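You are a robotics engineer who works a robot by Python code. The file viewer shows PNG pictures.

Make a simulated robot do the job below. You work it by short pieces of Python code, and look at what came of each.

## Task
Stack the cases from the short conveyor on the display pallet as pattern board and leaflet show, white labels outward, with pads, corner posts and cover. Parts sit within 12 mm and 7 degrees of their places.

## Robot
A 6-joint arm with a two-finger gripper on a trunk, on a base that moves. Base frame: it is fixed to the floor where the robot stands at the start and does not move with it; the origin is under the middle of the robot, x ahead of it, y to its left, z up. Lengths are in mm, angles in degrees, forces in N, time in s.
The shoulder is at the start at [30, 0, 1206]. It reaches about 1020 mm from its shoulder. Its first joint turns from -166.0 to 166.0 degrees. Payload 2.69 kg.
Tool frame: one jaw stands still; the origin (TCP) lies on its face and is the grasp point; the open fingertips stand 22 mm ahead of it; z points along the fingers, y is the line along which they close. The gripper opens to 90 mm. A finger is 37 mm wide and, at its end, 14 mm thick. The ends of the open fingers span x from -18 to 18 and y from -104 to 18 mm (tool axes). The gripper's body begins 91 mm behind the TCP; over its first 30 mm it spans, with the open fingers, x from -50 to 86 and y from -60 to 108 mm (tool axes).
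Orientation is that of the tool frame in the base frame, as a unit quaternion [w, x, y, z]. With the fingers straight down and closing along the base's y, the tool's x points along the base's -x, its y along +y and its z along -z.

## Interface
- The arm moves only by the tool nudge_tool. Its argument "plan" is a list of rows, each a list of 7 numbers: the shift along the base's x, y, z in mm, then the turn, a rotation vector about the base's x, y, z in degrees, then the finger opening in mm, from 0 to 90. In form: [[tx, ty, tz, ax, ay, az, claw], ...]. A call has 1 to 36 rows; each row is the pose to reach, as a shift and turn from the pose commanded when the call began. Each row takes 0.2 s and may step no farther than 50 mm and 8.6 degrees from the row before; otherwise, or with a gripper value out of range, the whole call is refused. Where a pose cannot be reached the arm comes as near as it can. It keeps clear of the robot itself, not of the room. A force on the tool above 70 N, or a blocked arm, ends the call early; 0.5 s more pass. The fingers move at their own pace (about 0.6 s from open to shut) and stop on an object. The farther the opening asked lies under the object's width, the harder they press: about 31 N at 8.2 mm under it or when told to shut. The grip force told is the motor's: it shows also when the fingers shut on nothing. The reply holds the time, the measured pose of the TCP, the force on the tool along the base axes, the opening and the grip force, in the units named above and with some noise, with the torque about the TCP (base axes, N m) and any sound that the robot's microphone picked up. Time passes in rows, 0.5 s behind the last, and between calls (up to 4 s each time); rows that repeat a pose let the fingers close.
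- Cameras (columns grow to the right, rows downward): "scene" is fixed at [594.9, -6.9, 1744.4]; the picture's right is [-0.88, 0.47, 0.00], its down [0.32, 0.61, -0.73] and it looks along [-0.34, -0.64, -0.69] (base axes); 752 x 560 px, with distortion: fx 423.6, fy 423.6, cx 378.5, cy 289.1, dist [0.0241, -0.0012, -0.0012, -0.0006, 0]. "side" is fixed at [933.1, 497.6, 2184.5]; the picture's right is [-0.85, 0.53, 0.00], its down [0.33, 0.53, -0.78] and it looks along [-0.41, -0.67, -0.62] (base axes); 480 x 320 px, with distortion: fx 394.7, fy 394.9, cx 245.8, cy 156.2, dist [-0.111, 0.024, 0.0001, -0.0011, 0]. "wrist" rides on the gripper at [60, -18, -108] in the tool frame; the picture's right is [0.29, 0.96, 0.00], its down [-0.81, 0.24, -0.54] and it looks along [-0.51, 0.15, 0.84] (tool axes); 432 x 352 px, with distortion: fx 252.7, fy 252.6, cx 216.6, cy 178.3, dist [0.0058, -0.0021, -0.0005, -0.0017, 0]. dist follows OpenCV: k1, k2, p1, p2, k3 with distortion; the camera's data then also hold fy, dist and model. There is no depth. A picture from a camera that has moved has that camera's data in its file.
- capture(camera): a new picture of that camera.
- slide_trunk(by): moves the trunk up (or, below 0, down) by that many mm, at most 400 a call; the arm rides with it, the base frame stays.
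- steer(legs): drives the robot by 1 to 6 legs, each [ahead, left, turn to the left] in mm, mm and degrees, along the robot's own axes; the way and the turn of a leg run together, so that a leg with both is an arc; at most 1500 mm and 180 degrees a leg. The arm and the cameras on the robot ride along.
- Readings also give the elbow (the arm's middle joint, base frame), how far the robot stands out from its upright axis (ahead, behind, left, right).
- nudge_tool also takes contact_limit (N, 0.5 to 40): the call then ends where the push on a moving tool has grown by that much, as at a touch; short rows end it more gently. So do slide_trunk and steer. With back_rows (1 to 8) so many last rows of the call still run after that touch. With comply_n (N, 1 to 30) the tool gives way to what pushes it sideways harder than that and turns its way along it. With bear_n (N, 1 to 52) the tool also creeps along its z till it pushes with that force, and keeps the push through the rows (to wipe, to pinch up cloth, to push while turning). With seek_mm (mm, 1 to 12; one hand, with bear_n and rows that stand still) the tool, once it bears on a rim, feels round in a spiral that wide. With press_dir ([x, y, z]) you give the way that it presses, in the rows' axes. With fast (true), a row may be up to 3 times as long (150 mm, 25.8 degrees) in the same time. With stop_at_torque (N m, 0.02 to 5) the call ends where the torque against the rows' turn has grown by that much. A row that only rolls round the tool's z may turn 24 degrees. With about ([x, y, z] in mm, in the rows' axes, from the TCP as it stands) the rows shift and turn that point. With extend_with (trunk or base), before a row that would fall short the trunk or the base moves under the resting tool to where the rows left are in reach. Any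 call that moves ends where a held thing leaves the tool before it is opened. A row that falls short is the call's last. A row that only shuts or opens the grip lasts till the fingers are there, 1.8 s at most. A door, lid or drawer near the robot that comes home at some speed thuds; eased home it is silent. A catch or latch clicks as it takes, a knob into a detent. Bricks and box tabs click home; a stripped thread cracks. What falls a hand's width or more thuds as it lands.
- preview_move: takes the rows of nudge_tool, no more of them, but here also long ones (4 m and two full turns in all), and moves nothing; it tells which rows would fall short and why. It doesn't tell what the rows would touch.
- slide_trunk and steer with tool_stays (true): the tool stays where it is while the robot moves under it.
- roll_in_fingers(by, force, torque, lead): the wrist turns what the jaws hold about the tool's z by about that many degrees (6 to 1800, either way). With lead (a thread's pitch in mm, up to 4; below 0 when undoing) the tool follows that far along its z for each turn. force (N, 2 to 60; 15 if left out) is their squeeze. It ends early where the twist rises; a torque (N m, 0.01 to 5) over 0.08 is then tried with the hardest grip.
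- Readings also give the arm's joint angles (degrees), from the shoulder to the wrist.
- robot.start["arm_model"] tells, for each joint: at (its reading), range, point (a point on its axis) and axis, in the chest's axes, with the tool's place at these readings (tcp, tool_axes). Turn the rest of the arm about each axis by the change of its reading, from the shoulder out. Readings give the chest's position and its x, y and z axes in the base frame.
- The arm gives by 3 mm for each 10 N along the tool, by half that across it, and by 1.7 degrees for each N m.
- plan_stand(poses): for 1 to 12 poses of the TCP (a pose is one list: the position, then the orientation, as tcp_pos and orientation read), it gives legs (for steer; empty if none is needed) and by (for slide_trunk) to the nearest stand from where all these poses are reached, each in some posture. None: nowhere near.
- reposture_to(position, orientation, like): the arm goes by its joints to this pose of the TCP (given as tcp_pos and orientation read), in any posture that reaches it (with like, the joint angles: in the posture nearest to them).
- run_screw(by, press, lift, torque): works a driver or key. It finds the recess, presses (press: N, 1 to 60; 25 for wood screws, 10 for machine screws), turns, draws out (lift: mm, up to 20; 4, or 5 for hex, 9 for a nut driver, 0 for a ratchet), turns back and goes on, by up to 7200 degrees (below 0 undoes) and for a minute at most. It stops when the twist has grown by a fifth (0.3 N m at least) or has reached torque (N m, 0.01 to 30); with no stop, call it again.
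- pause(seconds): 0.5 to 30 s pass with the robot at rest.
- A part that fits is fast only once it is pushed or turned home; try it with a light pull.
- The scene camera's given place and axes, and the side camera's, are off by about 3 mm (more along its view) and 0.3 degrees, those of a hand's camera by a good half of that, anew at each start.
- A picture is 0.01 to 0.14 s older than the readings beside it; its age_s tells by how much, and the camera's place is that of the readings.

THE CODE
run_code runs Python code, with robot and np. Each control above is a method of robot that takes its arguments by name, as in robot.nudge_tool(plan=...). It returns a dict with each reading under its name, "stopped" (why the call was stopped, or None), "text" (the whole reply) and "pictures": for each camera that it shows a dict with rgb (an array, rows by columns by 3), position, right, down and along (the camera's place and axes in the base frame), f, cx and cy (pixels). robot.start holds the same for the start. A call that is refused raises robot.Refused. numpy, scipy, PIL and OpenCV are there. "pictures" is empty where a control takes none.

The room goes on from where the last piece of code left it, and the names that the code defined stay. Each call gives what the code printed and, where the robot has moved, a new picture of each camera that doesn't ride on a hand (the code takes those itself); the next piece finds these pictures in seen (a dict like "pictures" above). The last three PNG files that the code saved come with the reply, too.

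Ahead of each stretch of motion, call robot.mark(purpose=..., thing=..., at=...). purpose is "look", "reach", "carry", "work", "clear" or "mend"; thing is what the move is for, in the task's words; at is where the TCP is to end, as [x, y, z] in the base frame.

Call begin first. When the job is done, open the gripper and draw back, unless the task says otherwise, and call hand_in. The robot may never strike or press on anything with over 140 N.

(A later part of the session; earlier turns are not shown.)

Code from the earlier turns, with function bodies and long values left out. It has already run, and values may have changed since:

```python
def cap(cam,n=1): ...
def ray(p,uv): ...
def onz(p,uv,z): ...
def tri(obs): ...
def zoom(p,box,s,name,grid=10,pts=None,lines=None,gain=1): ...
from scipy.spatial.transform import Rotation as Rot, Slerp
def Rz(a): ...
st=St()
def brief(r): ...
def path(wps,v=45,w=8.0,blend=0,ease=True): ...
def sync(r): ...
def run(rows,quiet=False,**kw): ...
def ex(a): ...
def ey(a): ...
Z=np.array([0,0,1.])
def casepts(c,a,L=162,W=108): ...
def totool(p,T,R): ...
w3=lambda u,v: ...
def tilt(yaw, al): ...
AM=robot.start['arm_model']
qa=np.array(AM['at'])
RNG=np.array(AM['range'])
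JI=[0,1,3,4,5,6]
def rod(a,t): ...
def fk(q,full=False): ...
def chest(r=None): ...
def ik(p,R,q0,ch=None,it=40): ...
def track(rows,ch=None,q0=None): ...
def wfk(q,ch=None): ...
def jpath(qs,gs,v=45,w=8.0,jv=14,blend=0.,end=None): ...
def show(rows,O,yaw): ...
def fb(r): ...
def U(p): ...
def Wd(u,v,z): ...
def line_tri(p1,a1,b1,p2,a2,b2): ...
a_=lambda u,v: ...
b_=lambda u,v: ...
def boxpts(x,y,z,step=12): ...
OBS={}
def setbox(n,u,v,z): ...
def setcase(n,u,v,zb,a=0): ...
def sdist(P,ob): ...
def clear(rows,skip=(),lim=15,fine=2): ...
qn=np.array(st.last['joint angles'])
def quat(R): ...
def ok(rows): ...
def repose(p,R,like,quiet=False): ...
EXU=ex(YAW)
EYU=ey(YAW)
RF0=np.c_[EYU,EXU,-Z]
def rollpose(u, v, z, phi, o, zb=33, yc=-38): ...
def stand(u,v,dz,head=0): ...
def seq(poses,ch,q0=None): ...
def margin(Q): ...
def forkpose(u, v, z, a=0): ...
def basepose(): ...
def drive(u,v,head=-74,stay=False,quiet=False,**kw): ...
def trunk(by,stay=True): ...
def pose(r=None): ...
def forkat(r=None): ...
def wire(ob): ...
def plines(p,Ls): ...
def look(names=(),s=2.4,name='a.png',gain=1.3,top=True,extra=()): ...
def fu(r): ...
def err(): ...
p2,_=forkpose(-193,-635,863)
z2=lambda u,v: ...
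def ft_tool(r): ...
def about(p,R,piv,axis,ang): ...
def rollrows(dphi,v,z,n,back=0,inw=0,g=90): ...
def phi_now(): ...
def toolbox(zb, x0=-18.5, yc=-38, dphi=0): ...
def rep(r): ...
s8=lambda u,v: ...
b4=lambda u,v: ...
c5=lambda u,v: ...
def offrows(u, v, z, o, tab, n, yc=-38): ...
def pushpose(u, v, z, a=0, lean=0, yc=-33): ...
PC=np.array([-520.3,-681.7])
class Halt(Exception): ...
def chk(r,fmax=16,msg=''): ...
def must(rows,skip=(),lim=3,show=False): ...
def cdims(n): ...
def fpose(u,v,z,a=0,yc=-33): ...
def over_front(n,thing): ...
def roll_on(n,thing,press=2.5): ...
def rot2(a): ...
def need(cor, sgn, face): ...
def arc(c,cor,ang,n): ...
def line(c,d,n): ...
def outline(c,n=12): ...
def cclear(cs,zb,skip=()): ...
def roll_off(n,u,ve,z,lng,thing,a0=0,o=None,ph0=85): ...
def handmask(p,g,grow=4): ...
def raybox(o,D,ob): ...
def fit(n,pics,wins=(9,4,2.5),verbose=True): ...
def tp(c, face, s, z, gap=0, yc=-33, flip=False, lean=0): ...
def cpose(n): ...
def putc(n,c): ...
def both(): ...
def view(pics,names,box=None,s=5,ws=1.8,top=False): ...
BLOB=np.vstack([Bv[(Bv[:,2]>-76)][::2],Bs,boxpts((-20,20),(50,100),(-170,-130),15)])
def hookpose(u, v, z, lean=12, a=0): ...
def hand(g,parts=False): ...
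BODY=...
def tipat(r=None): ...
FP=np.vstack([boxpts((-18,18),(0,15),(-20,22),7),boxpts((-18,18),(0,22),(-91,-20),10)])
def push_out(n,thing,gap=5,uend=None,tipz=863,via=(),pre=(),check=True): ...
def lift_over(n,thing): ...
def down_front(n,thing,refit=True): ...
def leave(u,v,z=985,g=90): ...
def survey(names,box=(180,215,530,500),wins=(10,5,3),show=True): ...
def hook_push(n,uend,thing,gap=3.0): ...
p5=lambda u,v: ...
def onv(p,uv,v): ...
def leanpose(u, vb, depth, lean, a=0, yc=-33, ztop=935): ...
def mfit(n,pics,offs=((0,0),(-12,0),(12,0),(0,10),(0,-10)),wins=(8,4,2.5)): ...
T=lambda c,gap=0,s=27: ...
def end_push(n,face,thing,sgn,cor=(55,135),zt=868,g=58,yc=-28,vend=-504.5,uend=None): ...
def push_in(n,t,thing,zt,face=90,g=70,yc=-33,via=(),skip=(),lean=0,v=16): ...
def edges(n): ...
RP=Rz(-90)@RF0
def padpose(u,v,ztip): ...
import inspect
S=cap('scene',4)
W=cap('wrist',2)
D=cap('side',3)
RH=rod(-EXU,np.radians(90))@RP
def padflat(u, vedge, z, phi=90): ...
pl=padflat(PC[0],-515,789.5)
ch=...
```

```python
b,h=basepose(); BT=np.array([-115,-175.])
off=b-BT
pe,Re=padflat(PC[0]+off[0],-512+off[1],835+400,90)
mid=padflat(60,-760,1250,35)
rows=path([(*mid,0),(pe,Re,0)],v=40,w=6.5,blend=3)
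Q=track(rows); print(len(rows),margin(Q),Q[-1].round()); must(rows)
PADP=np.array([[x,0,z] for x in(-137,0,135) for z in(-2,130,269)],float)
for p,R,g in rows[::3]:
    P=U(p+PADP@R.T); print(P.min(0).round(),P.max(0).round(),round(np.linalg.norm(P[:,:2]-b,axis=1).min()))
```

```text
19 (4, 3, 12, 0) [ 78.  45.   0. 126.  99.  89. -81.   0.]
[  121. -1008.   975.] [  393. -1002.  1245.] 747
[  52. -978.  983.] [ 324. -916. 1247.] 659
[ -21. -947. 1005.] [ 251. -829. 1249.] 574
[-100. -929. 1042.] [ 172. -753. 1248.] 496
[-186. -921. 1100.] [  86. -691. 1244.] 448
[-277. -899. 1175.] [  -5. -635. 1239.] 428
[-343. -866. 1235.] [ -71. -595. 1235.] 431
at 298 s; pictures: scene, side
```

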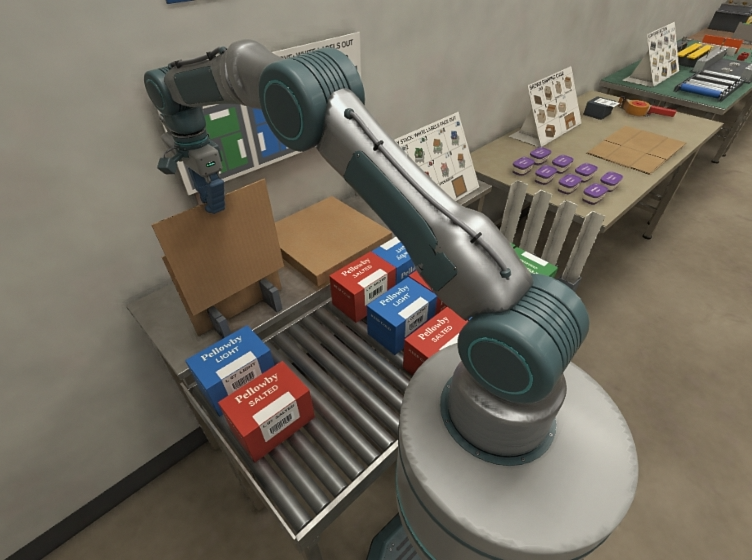

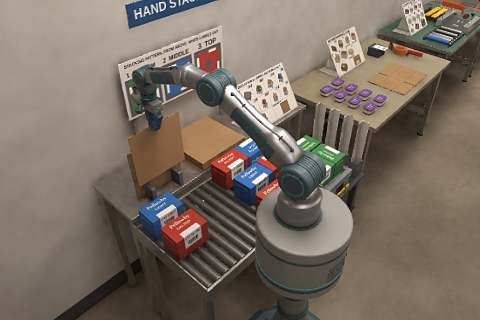

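```python
print(Q.round())
q0=np.array(st.last['joint angles'],float); qe=Q[-1,:7]
rows=jpath([q0,qe],[0,0],v=42,w=7,end=None)
rows[-1]=(pe,Re,0)
Q=track(rows); print(len(rows),margin(Q)); must(rows)
for p,R,g in rows[::2]:
    P=U(p+PADP@R.T); print(P.min(0).round(),P.max(0).round(),round(np.linalg.norm(P[:,:2]-b,axis=1).min()))
```

```text
[[ -7.  51.   0.  58.   0.  70.  95.   0.]
 [ -5.  43.   0.  72.  -0.  60.  93.   0.]
 [ -3.  37.   0.  84.  -0.  50.  91.   0.]
 [ -1.  31.   0.  95.   1.  41.  88.   0.]
 [  2.  26.   0. 104.   3.  32.  84.   0.]
 [  5.  22.   0. 113.   7.  24.  77.   0.]
 [  9.  18.   0. 120.  17.  17.  64.   0.]
 [ 14.  15.   0. 127.  43.  12.  34.   0.]
 [ 19.  13.   0. 133.  84.  12. -12.   0.]
 [ 26.  12.   0. 137. 108.  19. -41.   0.]
 [ 33.  12.   0. 141. 117.  28. -56.   0.]
 [ 41.  14.   0. 143. 118.  38. -64.   0.]
 [ 49.  18.   0. 143. 117.  48. -70.   0.]
 [ 57.  23.   0. 143. 114.  58. -75.   0.]
 [ 64.  28.   0. 140. 110.  66. -78.   0.]
 [ 69.  33.   0. 137. 106.  74. -80.   0.]
 [ 74.  39.   0. 132. 103.  81. -81.   0.]
 [ 77.  43.   0. 128. 100.  87. -81.   0.]
 [ 78.  45.   0. 126.  99.  89. -81.   0.]]
26 (21, 3, 74, 0)
[  118. -1008.   966.] [ 396. -997. 1243.] 744
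[  61. -980.  920.] [ 377. -918. 1240.] 675
[  18. -945.  892.] [ 368. -854. 1250.] 620
[  -9. -912.  887.] [ 360. -817. 1267.] 582
[ -28. -887.  904.] [ 346. -802. 1281.] 550
[ -50. -905.  939.] [ 325. -767. 1290.] 518
[ -80. -939.  983.] [ 295. -728. 1293.] 489
[-119. -971. 1033.] [ 256. -694. 1291.] 465
[-165. -992. 1082.] [ 209. -666. 1285.] 448
[-215. -995. 1128.] [ 154. -644. 1276.] 436
[-264. -976. 1169.] [  89. -626. 1264.] 430
[-307. -935. 1204.] [  17. -612. 1251.] 429
[-339. -877. 1231.] [ -58. -597. 1238.] 430
at 298 s; pictures: scene, side
```

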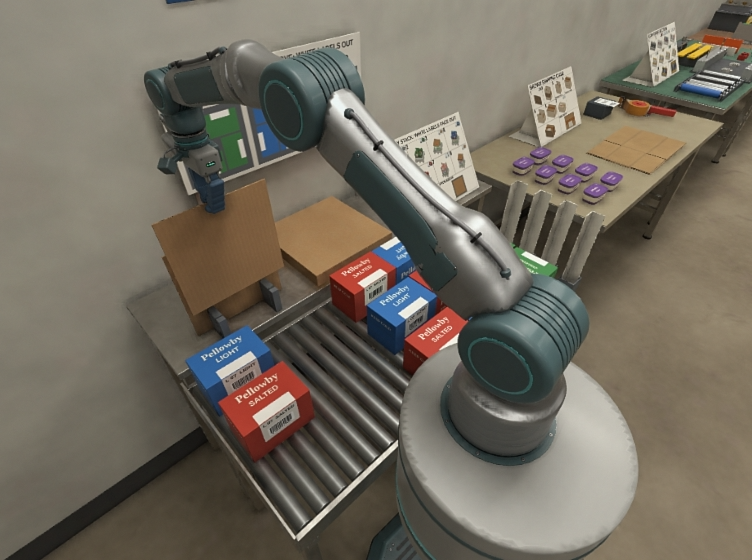

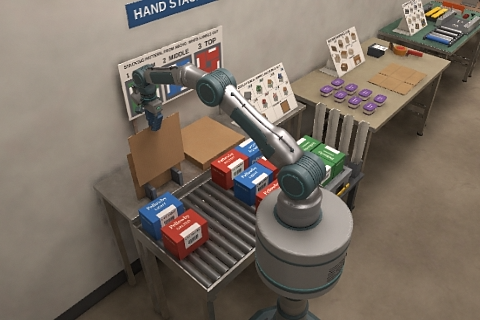

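```python
best=[]
for mu,mv,mz,mf in [(-100,-780,1250,15),(-150,-760,1250,20),(-200,-750,1250,25),(-200,-700,1250,15),(-150,-700,1250,10),(-220,-720,1250,35)]:
    rows=path([(*padflat(mu,mv,mz,mf),0),(pe,Re,0)],v=44,w=7.5,blend=3)
    Q=track(rows); Ps=np.vstack([U(p+PADP@R.T) for p,R,g in rows])
    print((mu,mv,mz,mf),len(rows),margin(Q),np.abs(np.diff(Q[:,:7],axis=0)).max().round(),Ps[:,2].min().round())
```

```text
(-100, -780, 1250, 15) 22 (17, 3, 27, 0) 22.0 974.0
(-150, -760, 1250, 20) 22 (18, 3, 30, 0) 19.0 974.0
(-200, -750, 1250, 25) 23 (20, 3, 32, 0) 16.0 974.0
(-200, -700, 1250, 15) 25 (20, 3, 35, 0) 16.0 974.0
(-150, -700, 1250, 10) 24 (18, 3, 32, 0) 19.0 974.0
(-220, -720, 1250, 35) 22 (21, 3, 28, 0) 14.0 974.0
at 298 s; pictures: none, as the robot has not moved
```

```python
rows=path([(*padflat(-220,-720,1250,35),0),(pe,Re,0)],v=44,w=7.5,blend=3); must(rows)
robot.mark(purpose='carry',thing='pad',at=list(map(float,pl[0])))
r=run(rows); chk(r,5)
def drive2(pts,head=-76,**kw):
    x,y,h=st.last['robot x, y, heading']; cur=np.array([x,y,0.]); legs=[]
    for i,(u,v) in enumerate(pts):
        d=Rz(h).T@(Wd(u,v,0)-cur); dh=(head-h) if i==len(pts)-1 else 0; th=np.radians(dh)
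        if abs(th)>1e-3:
            A=np.array([[np.sin(th),np.cos(th)-1],[1-np.cos(th),np.sin(th)]])/th; d=np.linalg.solve(A,d[:2])
        legs.append([float(d[0]),float(d[1]),float(dh)]); cur=Wd(u,v,0)
    r=robot.steer(legs=legs,**kw); st.last=r; sync(r); brief(r); print('  base',*basepose(),'tcp',U(r['tcp_pos'])); return r
r=drive2([(90,-180),tuple(BT)])
S=cap('scene',4); p,R=pose()
PADO=np.array([[-137.5,-1.7,-2],[133.5,-1.7,-2],[133.5,-1.7,269],[-137.5,-1.7,269],[-137.5,-1.7,-2]])
zoom(S,(380,60,752,400),3,'a.png',20,lines=plines(S,[p+PADO@R.T]))
```

```text
t 303.7 tcp [-34.2, -628.4, 1233.1] F [0.0, -0.5, -0.4] M [0.03, 0.01, 0.01] open 3.5 28.4 J [78.1, 44.6, 0.0, 127.4, 99.9, 88.6, -82.3] stop None
t 306.7 tcp [-362.9, -632.2, 1231.5] F [-0.6, 0.6, -0.5] M [0.06, 0.02, 0.02] open 3.5 27.7 J [78.1, 44.7, 0.0, 127.0, 99.4, 88.5, -81.9] stop None
  base [-113.5 -174.7] -77.0 tcp [-523.1 -507.7 1231.5]
at 307 s; pictures: scene, side, a.png
```

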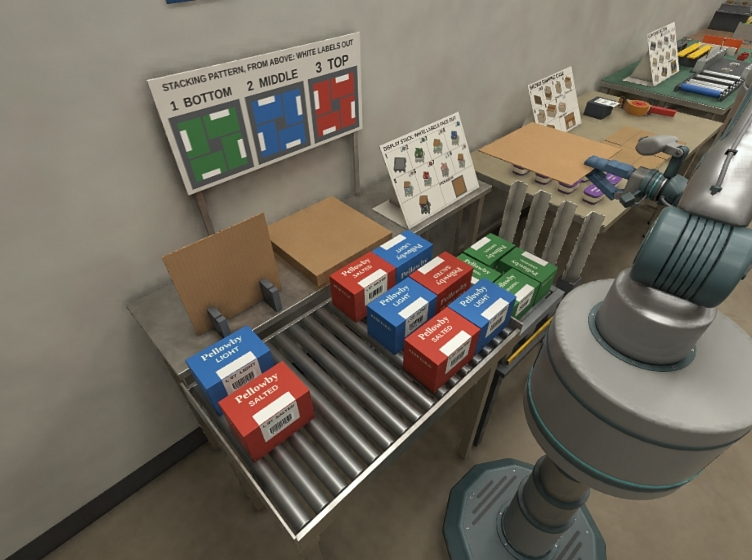

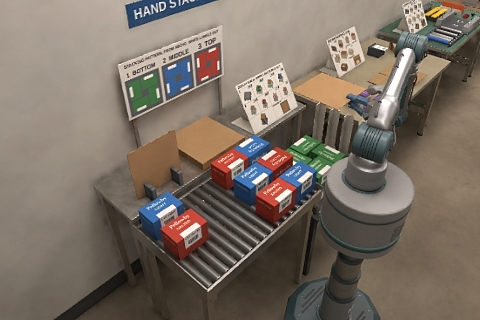

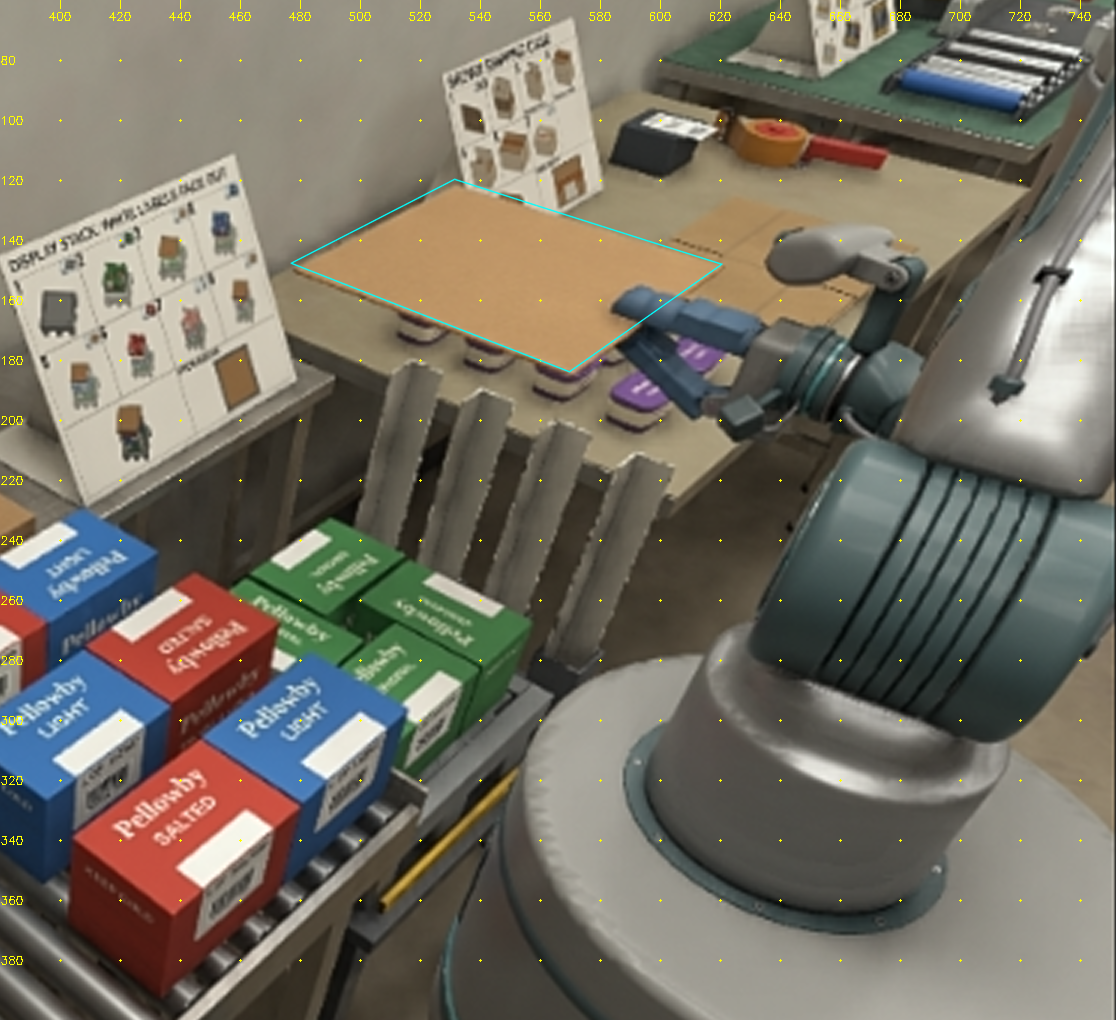

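```python
r=trunk(-400,stay=False); print(U(r['tcp_pos']))
S=cap('scene',6); W=cap('wrist',2); p,R=pose()
zoom(S,(430,190,600,340),6,'a.png',10,lines=plines(S,[p+PADO@R.T]))
zoom(W,(0,0,432,352),2.2,'b.png',40,lines=plines(W,[p+PADO@R.T]+sum([wire(OBS[n]) for n in ('11','22')],[])))
```

```text
t 312.0 tcp [-360.7, -630.8, 832.7] F [-0.4, -0.6, -1.0] M [0.01, 0.01, 0.03] open 2.6 28.0 J [78.2, 44.7, 0.0, 126.8, 99.4, 88.5, -81.8] stop None
  chest [-64.8, -199.7, 938.1] [-8.0, 532.0]
[-520.6 -506.9  832.7]
at 312 s; pictures: scene, side, a.png, b.png
```

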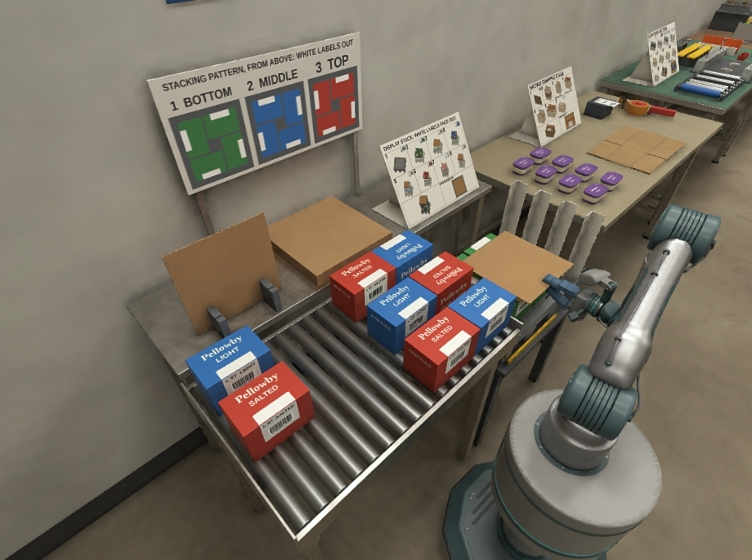

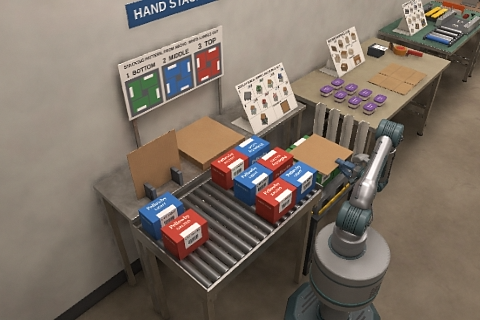

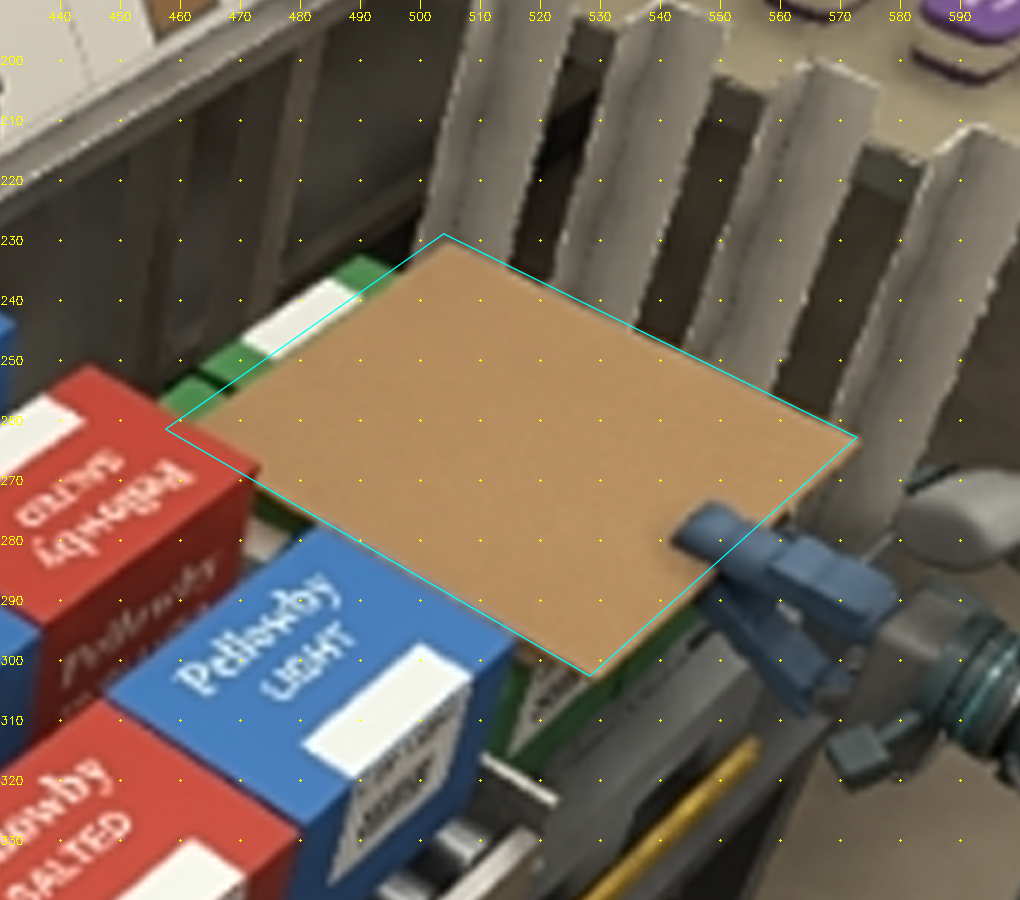

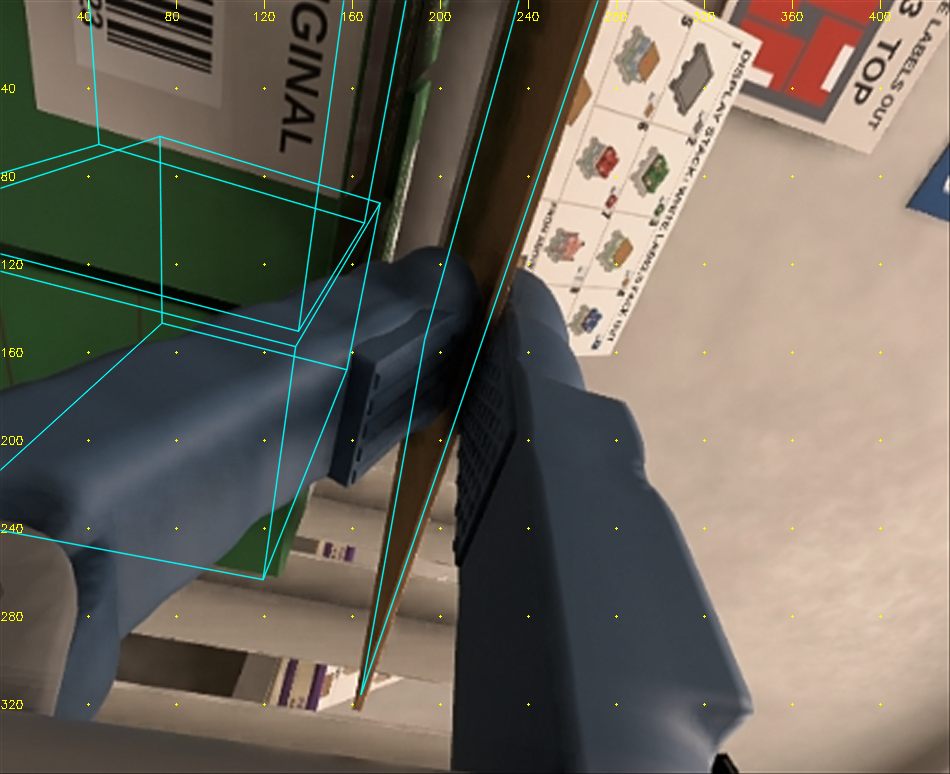

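```python
for px,z in [((573,263),833),((528.8,302.8),833),((504.5,230.8),824)]: print(U(onz(S,px,z)[0]))
X,e=tri([(S,np.array((573,263.3))),(W,np.array((162.5,322.5)))]); print(U(X),e,R.T@(X-p))
d=ray(W,(162.5,322.5))[0]; o=R.T@(W['position']-p); d=R.T@d
for zt in(-6,-4,-2,0,2): print(zt,o+d*(zt-o[2])/d[2])
print(U(R[:,0]),U(R[:,2]),np.degrees(np.arctan2(U(R[:,0])[1],U(R[:,0])[0])))
```

```text
[-655.  -502.2  833. ]
[-385.5 -503.4  833. ]
[-660.2 -770.8  824. ]
[-658.3 -500.9  830.5] [array([0.6, 0. ]), array([-0. , -2.8])] [-137.8   -2.2   -5.1]
-6 [-140.    -1.6   -6. ]
-4 [-143.9   -1.2   -4. ]
-2 [-147.7   -0.9   -2. ]
0 [-151.6   -0.6    0. ]
2 [-155.4   -0.3    2. ]
[ 1. -0.  0.] [-0. -1. -0.] -0.393033134653668
at 312 s; pictures: none, as the robot has not moved
```

```python
p1=Wd(PC[0]+1.5,-515.5,790)
robot.mark(purpose='carry',thing='pad',at=list(map(float,p1)))
rows=path([(p1+Z*12,RH,0),(p1,RH,0)],v=16,blend=0.5); print(clear(rows,lim=20)); must(rows,lim=2)
r=run(rows); chk(r,6); print(U(r['tcp_pos']))
W=cap('wrist',2); zoom(W,(0,0,432,352),2,'b.png',40)
```

```text
{('11', 'M'): (1.2, 3), ('22', 'M'): (13.6, 3), ('11', 'F'): (7.7, 4), ('22', 'F'): (15.4, 4)}
every row is in reach {('11', 'M'): (1.2, 3)}
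Traceback (most recent call last):
  File "code99", line 3, in <module>
    rows=path([(p1+Z*12,RH,0),(p1,RH,0)],v=16,blend=0.5); print(clear(rows,lim=20)); must(rows,lim=2)
                                                                                     ~~~~^^^^^^^^^^^^
  File "code52", line 9, in must
    if not t.startswith('every') or bad: print(t,bad); raise Halt('path')
                                                       ^^^^^^^^^^^^^^^^^^
Halt: path
at 312 s; pictures: scene, side
```

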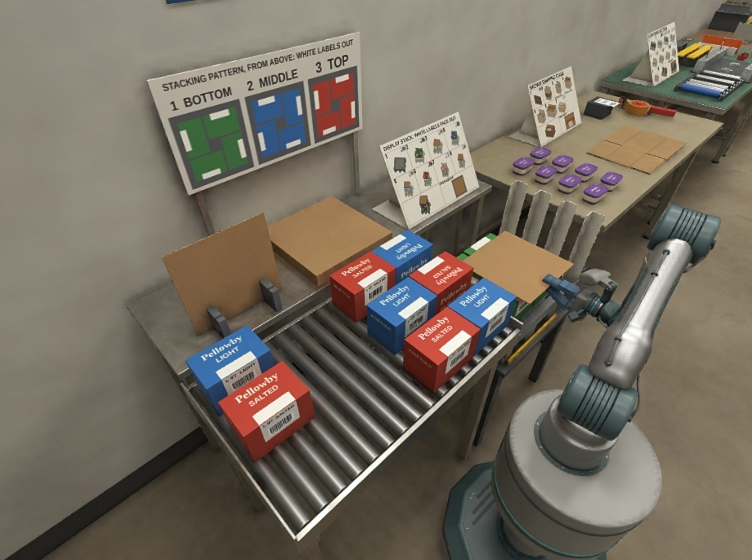

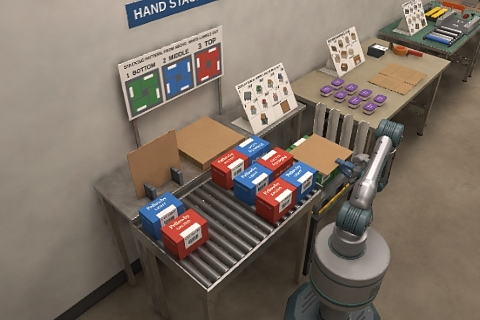

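```python
p1=Wd(PC[0]+1.5,-509.5,790)
robot.mark(purpose='carry',thing='pad',at=list(map(float,p1)))
rows=path([(p1+Z*12,RH,0),(p1,RH,0)],v=16,blend=0.5); must(rows,lim=2)
r=run(rows); chk(r,6); print(U(r['tcp_pos']))
W=cap('wrist',2); zoom(W,(0,0,432,352),2,'b.png',40)
# plan the way from here to the fork push
p2=p1+EYU*38+Z*1
pf,Rf=fpose(PC[0],-504.5+18.5+8,772,0,-38)
ch=chest(); qa=track([(p2,RH,25)])[-1,:7]; qf=seq([(pf,Rf)],ch)[0][:7]; print(qa,qf)
```

```text
t 313.4 tcp [-360.5, -631.4, 794.0] F [2.3, 2.5, 13.2] M [-0.36, -0.13, -0.04] open 3.4 27.4 J [77.8, 51.3, 0.0, 124.4, 99.4, 90.1, -85.9] stop None
  phi 90.9 Fw [ 2.9  1.8 13.2] Ft [ 2.9 13.2 -1.6] Mt [-0.38, -0.04, 0.02] fork [-520.5 -530.2  756.4] J [77.8, 51.3, 0.0, 124.4, 99.4, 90.1, -85.9] 
None
Traceback (most recent call last):
  File "code100", line 4, in <module>
    r=run(rows); chk(r,6); print(U(r['tcp_pos']))
                 ~~~^^^^^
  File "code52", line 4, in chk
    if r['stopped'] or np.linalg.norm(r['force'])>fmax: rep(r); print(r['stopped']); raise Halt(msg)
                                                                                     ^^^^^^^^^^^^^^^
Halt
at 313 s; pictures: scene, side
```

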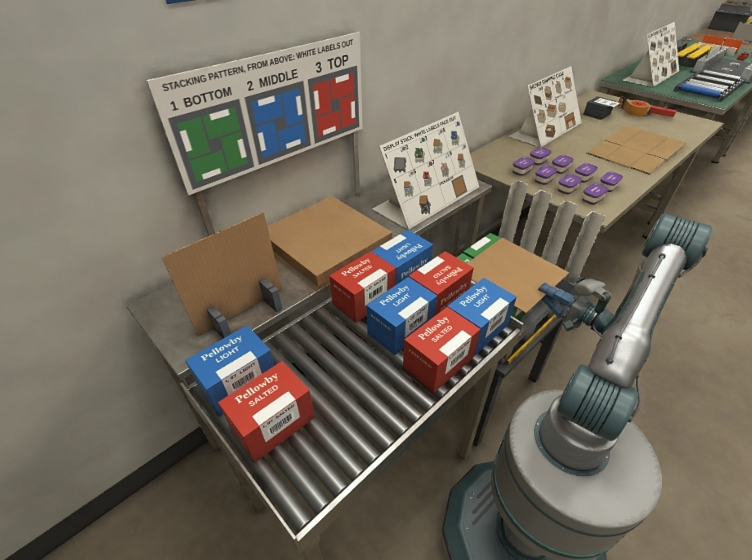

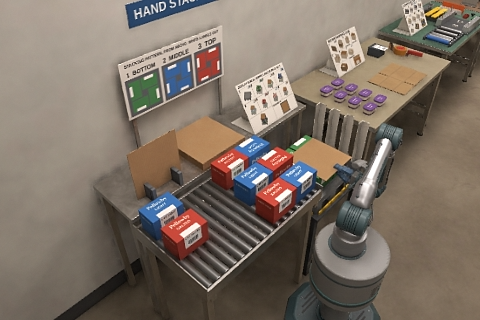

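```python
W=cap('wrist',3); p,R=pose(); print(U(p))
zoom(W,(100,0,300,352),3,'b.png',20,gain=1.6)
zoom(W,(100,0,300,352),3,'c.png',20,gain=1.6,lines=plines(W,sum([wire(OBS[n]) for n in ('11','22')],[])))
S=cap('scene',6); zoom(S,(490,230,610,340),8,'a.png',10,gain=1.3)
```

```text
[-520.6 -507.6  794. ]
at 313 s; pictures: b.png, c.png, a.png
```

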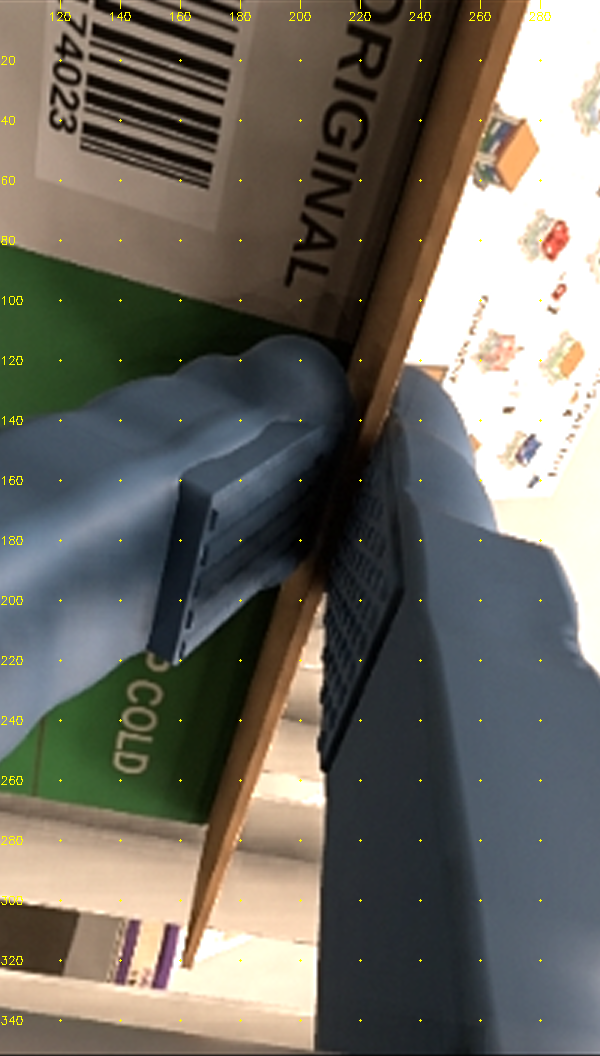

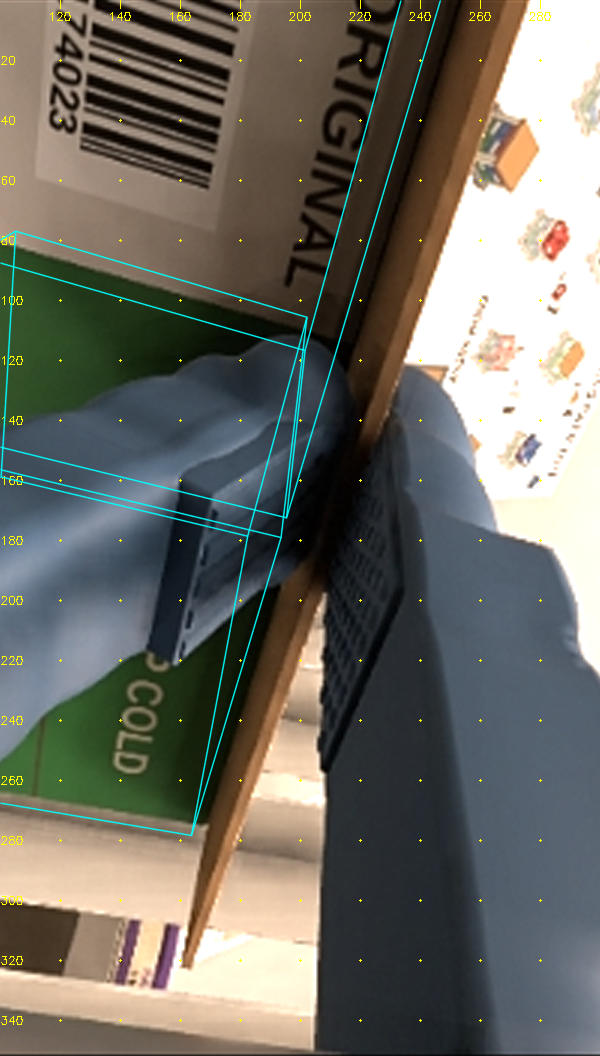

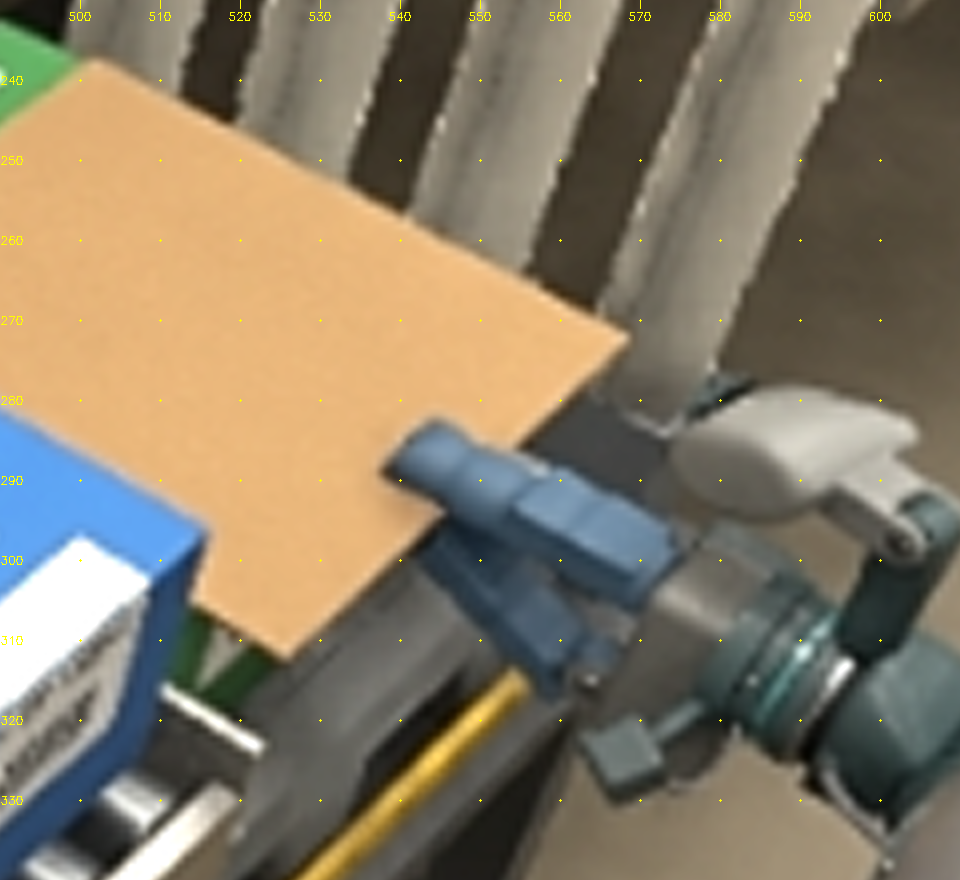

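```python
L1=790.5
for n in ('00','03','11','22'):
    c,h,a=OBS[n]; OBS[n]=(np.array([c[0],c[1],(672+L1)/2]),np.array([h[0],h[1],(L1-672)/2]),a)
pa=st.p+Z*6
robot.mark(purpose='clear',thing='pad',at=list(map(float,pa+EYU*45)))
rows=[(st.p+Z*3,RH,0),(pa,RH,14),(pa,RH,24),(pa+EYU*3+Z,RH,28),(pa+EYU*14+Z*2,RH,30),(pa+EYU*32+Z*2,RH,32),(pa+EYU*45+Z*2,RH,34)]
r=run(rows); print(U(r['tcp_pos']))
W=cap('wrist',3); zoom(W,(0,0,432,352),2.6,'b.png',20,gain=1.4,lines=plines(W,sum([wire(OBS[n]) for n in ('11','22','pallet')],[])))
pf,Rf=fpose(PC[0],-502.5+18.5+8,778,0,-38)
ch=chest(); qa=np.array(r['joint angles']); qf=seq([(pf,Rf)],ch)[0][:7]; print(qa,qf)
```

```text
t 316.5 tcp [-371.9, -588.8, 797.2] F [-0.4, -0.3, 0.1] M [-0.01, 0.01, 0.01] open 34.5 0.2 J [84.0, 50.1, 0.0, 125.5, 93.1, 90.0, -85.9] stop None
[-519.8 -463.5  797.2]
[ 84.   50.1   0.  125.5  93.1  90.  -85.9] [ 37.8  53.7   0.  152.8  93.1  59.1 -42.6]
at 317 s; pictures: scene, side, b.png
```

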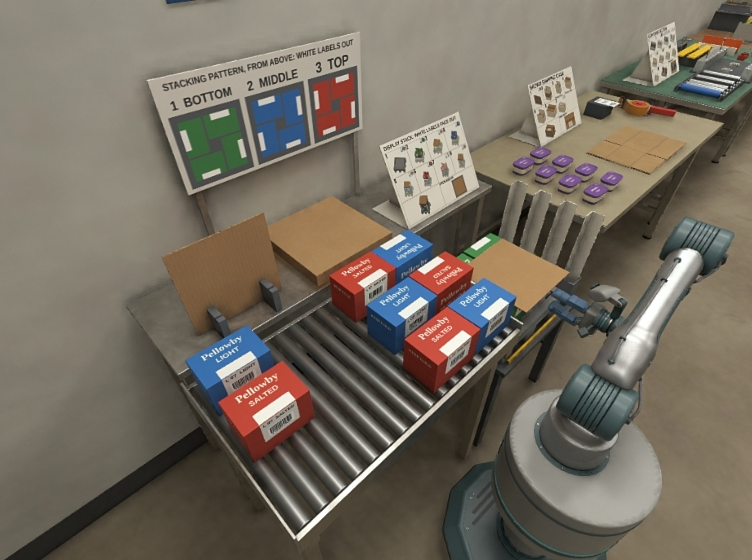

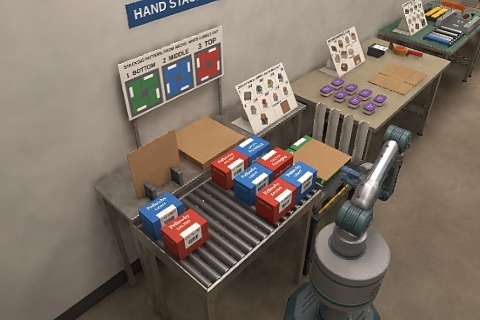

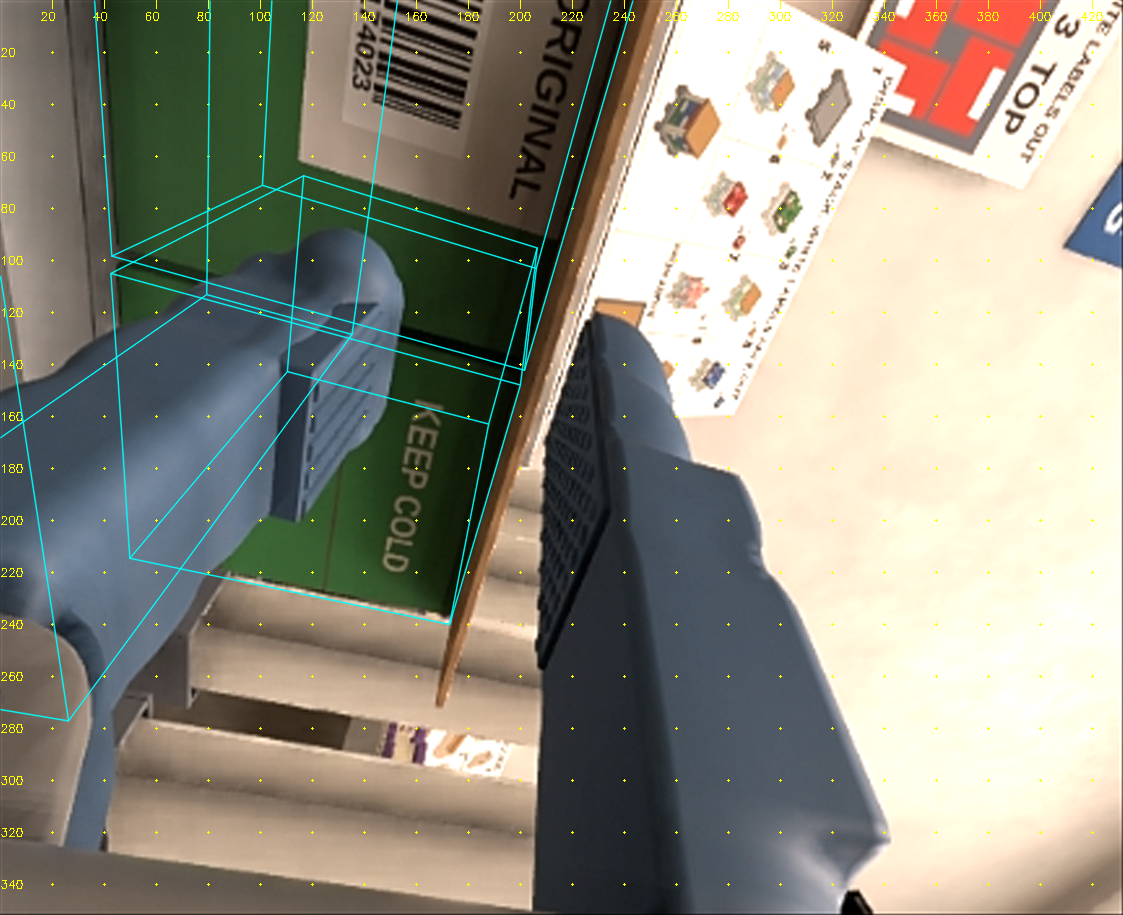

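```python
print(seq([(pf,Rf)],ch), U(pf), Rf.round(2))
for q_ in ([50,20,0,110,0,50,-50],):
    print(ik(pf,Rf,np.array(q_,float),ch,60))
print(onv(W,(169,271),-502.5), U(onz(W,(169,271),792)[0]))
```

```text
[[ 37.8  53.7   0.  152.8  93.1  59.1 -42.6   0. ]] [-482.3 -476.   800. ] [[-0.3  1.   0. ]
 [ 1.   0.3  0. ]
 [ 0.   0.  -1. ]]
(array([ 37.8,  53.7,   0. , 152.8,  93.1,  59.1, -42.6]), np.float64(1.7178459528617554e-05))
[-655.3 -502.5  792.2] [-652.5 -500.4  792. ]
at 317 s; pictures: none, as the robot has not moved
```

```python
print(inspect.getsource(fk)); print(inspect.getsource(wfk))
import builtins,types
def usedglobals(f,seen_=None):
    out=set()
    def rec(co):
        out.update(co.co_names)
        for c in co.co_consts:
            if isinstance(c,types.CodeType): rec(c)
    rec(f.__code__); return {n for n in out if n in globals() and not callable(globals()[n]) and not inspect.ismodule(globals()[n])}
for k in ['fk','wfk','ik','track','hand','clear','fit','handmask','raybox','outline','roll_on','roll_off','push_in','push_out','end_push','need','tp','rollpose','phi_now','rep','brief','boxpts','about','stand','seq','margin','hookpose','leanpose','edges','mfit','lift_over','down_front','leave','view']:
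    print(k,usedglobals(globals()[k]))
```

```text
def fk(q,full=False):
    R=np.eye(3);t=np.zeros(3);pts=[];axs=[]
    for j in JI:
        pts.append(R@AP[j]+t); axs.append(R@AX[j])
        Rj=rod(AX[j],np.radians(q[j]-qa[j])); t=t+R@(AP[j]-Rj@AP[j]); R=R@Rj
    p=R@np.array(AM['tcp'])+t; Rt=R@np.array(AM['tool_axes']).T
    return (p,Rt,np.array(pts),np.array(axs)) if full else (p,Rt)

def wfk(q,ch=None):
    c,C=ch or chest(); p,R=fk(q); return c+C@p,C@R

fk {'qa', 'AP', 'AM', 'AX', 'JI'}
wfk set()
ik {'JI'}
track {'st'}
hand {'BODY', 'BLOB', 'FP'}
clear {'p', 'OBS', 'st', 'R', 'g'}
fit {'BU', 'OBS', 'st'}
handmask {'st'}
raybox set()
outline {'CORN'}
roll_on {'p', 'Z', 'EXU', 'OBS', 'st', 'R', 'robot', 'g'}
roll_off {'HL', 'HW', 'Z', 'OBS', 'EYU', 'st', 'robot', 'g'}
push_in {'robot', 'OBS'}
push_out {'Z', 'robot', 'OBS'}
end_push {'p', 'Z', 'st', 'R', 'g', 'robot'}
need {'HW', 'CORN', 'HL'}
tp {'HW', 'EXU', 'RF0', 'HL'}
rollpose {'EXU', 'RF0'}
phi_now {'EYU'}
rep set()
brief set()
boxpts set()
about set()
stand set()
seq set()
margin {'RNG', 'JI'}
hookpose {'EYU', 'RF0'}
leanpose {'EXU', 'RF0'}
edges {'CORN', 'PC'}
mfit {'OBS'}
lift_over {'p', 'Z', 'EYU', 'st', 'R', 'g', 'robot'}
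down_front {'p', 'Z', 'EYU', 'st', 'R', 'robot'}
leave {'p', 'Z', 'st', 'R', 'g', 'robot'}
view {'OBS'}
at 317 s; pictures: none, as the robot has not moved
```

```python
print({k:(v if k!='joints' else v[0]) for k,v in AM.items()})
qa=np.array([j['at'] for j in AM['joints']],float) if len(AM['joints'])==7 else None
print(qa, robot.start['joint angles'])
print(wfk(np.array(st.last['joint angles']))[0],st.last['tcp_pos'])
qn=np.array(st.last['joint angles']); qf=seq([(pf,Rf)],chest())[0][:7]; print(qn,qf)
setbox('pad1',(-656,-386),(-773,-502),(790.5,794))
rows=jpath([qn,qf],[st.g,90],v=42,w=8); rows[-1]=(pf,Rf,90)
print(len(rows),clear(rows,lim=30),margin(track(rows)))
for p_,R_,g_ in rows[::2]: print(U(p_+22*R_[:,2]).round())
```

```text
{'at': [96.96, 18.21, 0.0, 91.15, 0.0, 70.57, -96.96], 'range': [[-164.0, 164.0], [-84.0, 118.0], [0.0, 0.0], [2.0, 147.0], [-164.0, 164.0], [-115.0, 115.0], [-172.0, 172.0]], 'point': [[29.9, 2.5, -172.5], [29.9, 2.9, 0.7], [25.3, -34.5, 116.3], [9.9, -159.3, 374.0], [-5.4, -284.5, 371.9], [-34.5, -523.1, 288.1], [-34.5, -523.4, 218.1]], 'axis': [[0.0001, -0.0024, -1.0], [0.9926, -0.1213, 0.0004], [0.0, 0.0, 0.0], [0.9926, -0.1213, 0.0004], [-0.1144, -0.9373, -0.3292], [0.9926, -0.1213, 0.0004], [0.0, -0.0037, -1.0]], 'slides': [False, False, False, False, False, False, False], 'tcp': [-34.5, -524.0, 50.1], 'tool_axes': [[-1.0, 0.0001, 0.0], [0.0001, 1.0, -0.0037], [0.0, -0.0037, -1.0]]}
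Traceback (most recent call last):
  File "code105", line 2, in <module>
    qa=np.array([j['at'] for j in AM['joints']],float) if len(AM['joints'])==7 else None
                                                              ~~^^^^^^^^^^
KeyError: 'joints'
at 317 s; pictures: none, as the robot has not moved
```

```python
qa=np.array(AM['at'],float)
print(wfk(np.array(st.last['joint angles']))[0],st.last['tcp_pos'])
qn=np.array(st.last['joint angles']); qf=seq([(pf,Rf)],chest())[0][:7]; print(qn,qf)
setbox('pad1',(-656,-386),(-773,-502),(790.5,794))
rows=jpath([qn,qf],[st.g,90],v=42,w=8); rows[-1]=(pf,Rf,90)
print(len(rows),clear(rows,lim=30),margin(track(rows)))
for p_,R_,g_ in rows[::2]: print(U(p_+22*R_[:,2]).round())
rows=path([(st.p+EYU*12,Rot.from_rotvec(Rot.from_matrix(Rf@st.R.T).as_rotvec()*0.3).as_matrix()@st.R,60),(pf+EYU*8+Z*10,Rot.from_rotvec(Rot.from_matrix(Rf@st.R.T).as_rotvec()*0.8).as_matrix()@st.R,90),(pf,Rf,90)],v=42,w=8,blend=1.5)
Q=track(rows); print(len(rows),clear(rows,lim=30),margin(Q),np.abs(np.diff(Q[:,:7],axis=0)).max().round())
```

```text
[-369.6 -589.8  799.3] [-371.9, -588.8, 797.2]
[ 84.   50.1   0.  125.5  93.1  90.  -85.9] [ 50.8  21.8   0.  118.4   0.   39.7 -53.6]
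18 {('pad1', 'F'): (-1.5, 5), ('11', 'F'): (21.9, 4), ('pallet', 'M'): (26.8, 6), ('pad1', 'M'): (8.0, 17)} (22, 3, 40, 0)
[-510. -491.  797.]
[-461. -507.  789.]
[-418. -509.  777.]
[-388. -498.  762.]
[-376. -481.  749.]
[-382. -464.  740.]
[-405. -454.  740.]
[-440. -456.  750.]
[-476. -472.  773.]
17 {('pad1', 'F'): (7.8, 13), ('pad1', 'M'): (8.0, 16)} (22, 3, 40, 0) 8.0
at 317 s; pictures: none, as the robot has not moved
```

```python
robot.mark(purpose='reach',thing='pad',at=list(map(float,pf)))
must(rows,lim=4); r=run(rows,quiet=True); chk(r,4); print(forkat(),err())
W=cap('wrist',2); zoom(W,(0,0,432,352),2,'b.png',40,gain=1.3,lines=plines(W,[wire(OBS['pad1'])[1]]))
```

```text
[-521.5 -476.4  778.5] [ 1.1  0.6 -0.4]
at 320 s; pictures: scene, side, b.png
```

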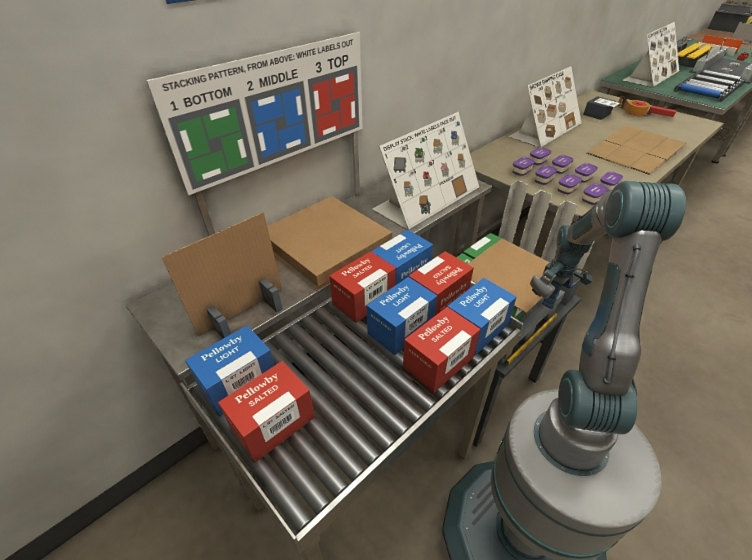

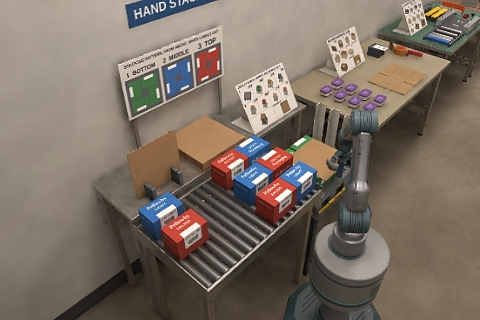

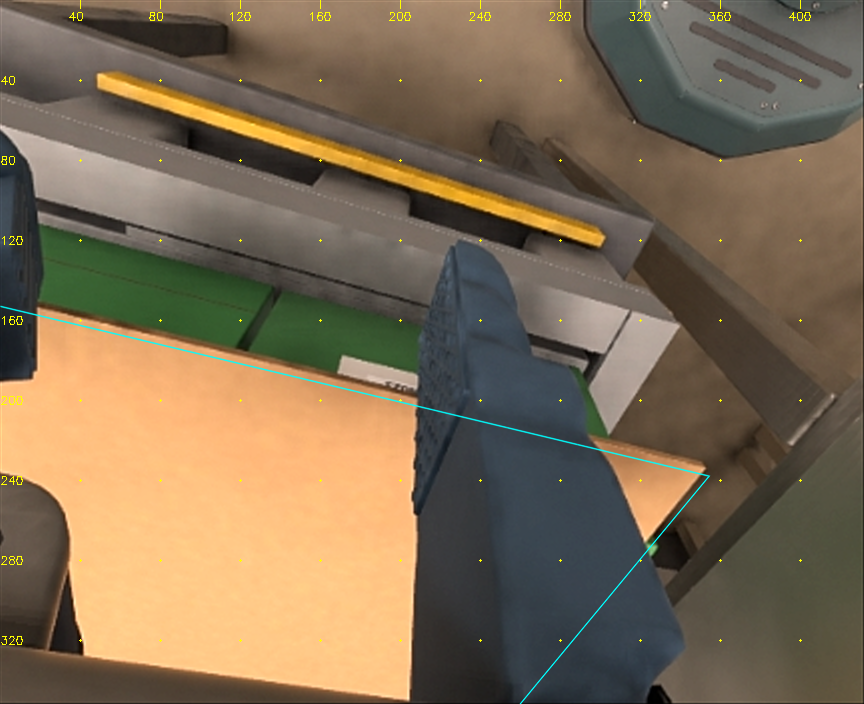

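```python
p2,_=fpose(PC[0]+1,-523.3,778,0,-38)
robot.mark(purpose='carry',thing='pad',at=list(map(float,p2)))
r=run(path([(p2,Rf,90)],v=12),quiet=True); rep(r); chk(r,6)
setbox('pad1',(-656,-385),(-813,-542),(790.5,794))
c=cpose('00'); ph,Rh_=tp(c,-90,0,812,7,-33,flip=True); print(U(ph),Rh_.round(2))
robot.mark(purpose='reach',thing='green case',at=list(map(float,ph-Z*60)))
rows=path([(st.p+EYU*6+Z*12,Rf,90),(st.p+EYU*4+Z*55,Rf,85),(ph+Z*25+EYU*25,Rh_,70),(ph,Rh_,70)],v=45,blend=0.6); must(rows,lim=0,show=True); print(margin(track(rows)))
r=run(rows,quiet=True); chk(r,4)
W=cap('wrist',3); S=cap('scene',5)
zoom(W,(0,0,432,352),2.4,'b.png',40,gain=1.2,lines=plines(W,[wire(OBS[n])[1] for n in ('pad1','00','03','pallet')]))
zoom(S,(430,190,600,340),6,'a.png',10,lines=plines(S,[wire(OBS['pad1'])[1]]))
```

```text
phi 0.0 Fw [-0.5  0.8 -0.8] Ft [ 0.8 -0.5  0.8] Mt [-0.02, 0.03, 0.0] fork [-519.8 -522.   778.7] J [46.3, 24.4, 0.0, 113.6, -0.1, 41.8, -49.1] 
[-548.  -854.9  834. ] [[-0.3  1.   0. ]
 [ 1.   0.3  0. ]
 [ 0.   0.  -1. ]]
  clear {('11', 'F'): (4.0, 0), ('pad1', 'F'): (2.8, 0), ('22', 'M'): (6.9, 0), ('pad1', 'M'): (3.8, 0)}
would fall short: row 10, 11 (row 10: the arm is stretched; short by 5.0 mm and 0.0 degrees; the last pose is in reach with the trunk moved by 100.0 mm; with extend_with the robot looks for a place from which the rows are in reach) {}
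Traceback (most recent call last):
  File "code108", line 7, in <module>
    rows=path([(st.p+EYU*6+Z*12,Rf,90),(st.p+EYU*4+Z*55,Rf,85),(ph+Z*25+EYU*25,Rh_,70),(ph,Rh_,70)],v=45,blend=0.6); must(rows,lim=0,show=True); print(margin(track(rows)))
                                                                                                                     ~~~~^^^^^^^^^^^^^^^^^^^^^^
  File "code52", line 9, in must
    if not t.startswith('every') or bad: print(t,bad); raise Halt('path')
                                                       ^^^^^^^^^^^^^^^^^^
Halt: path
at 322 s; pictures: scene, side
```

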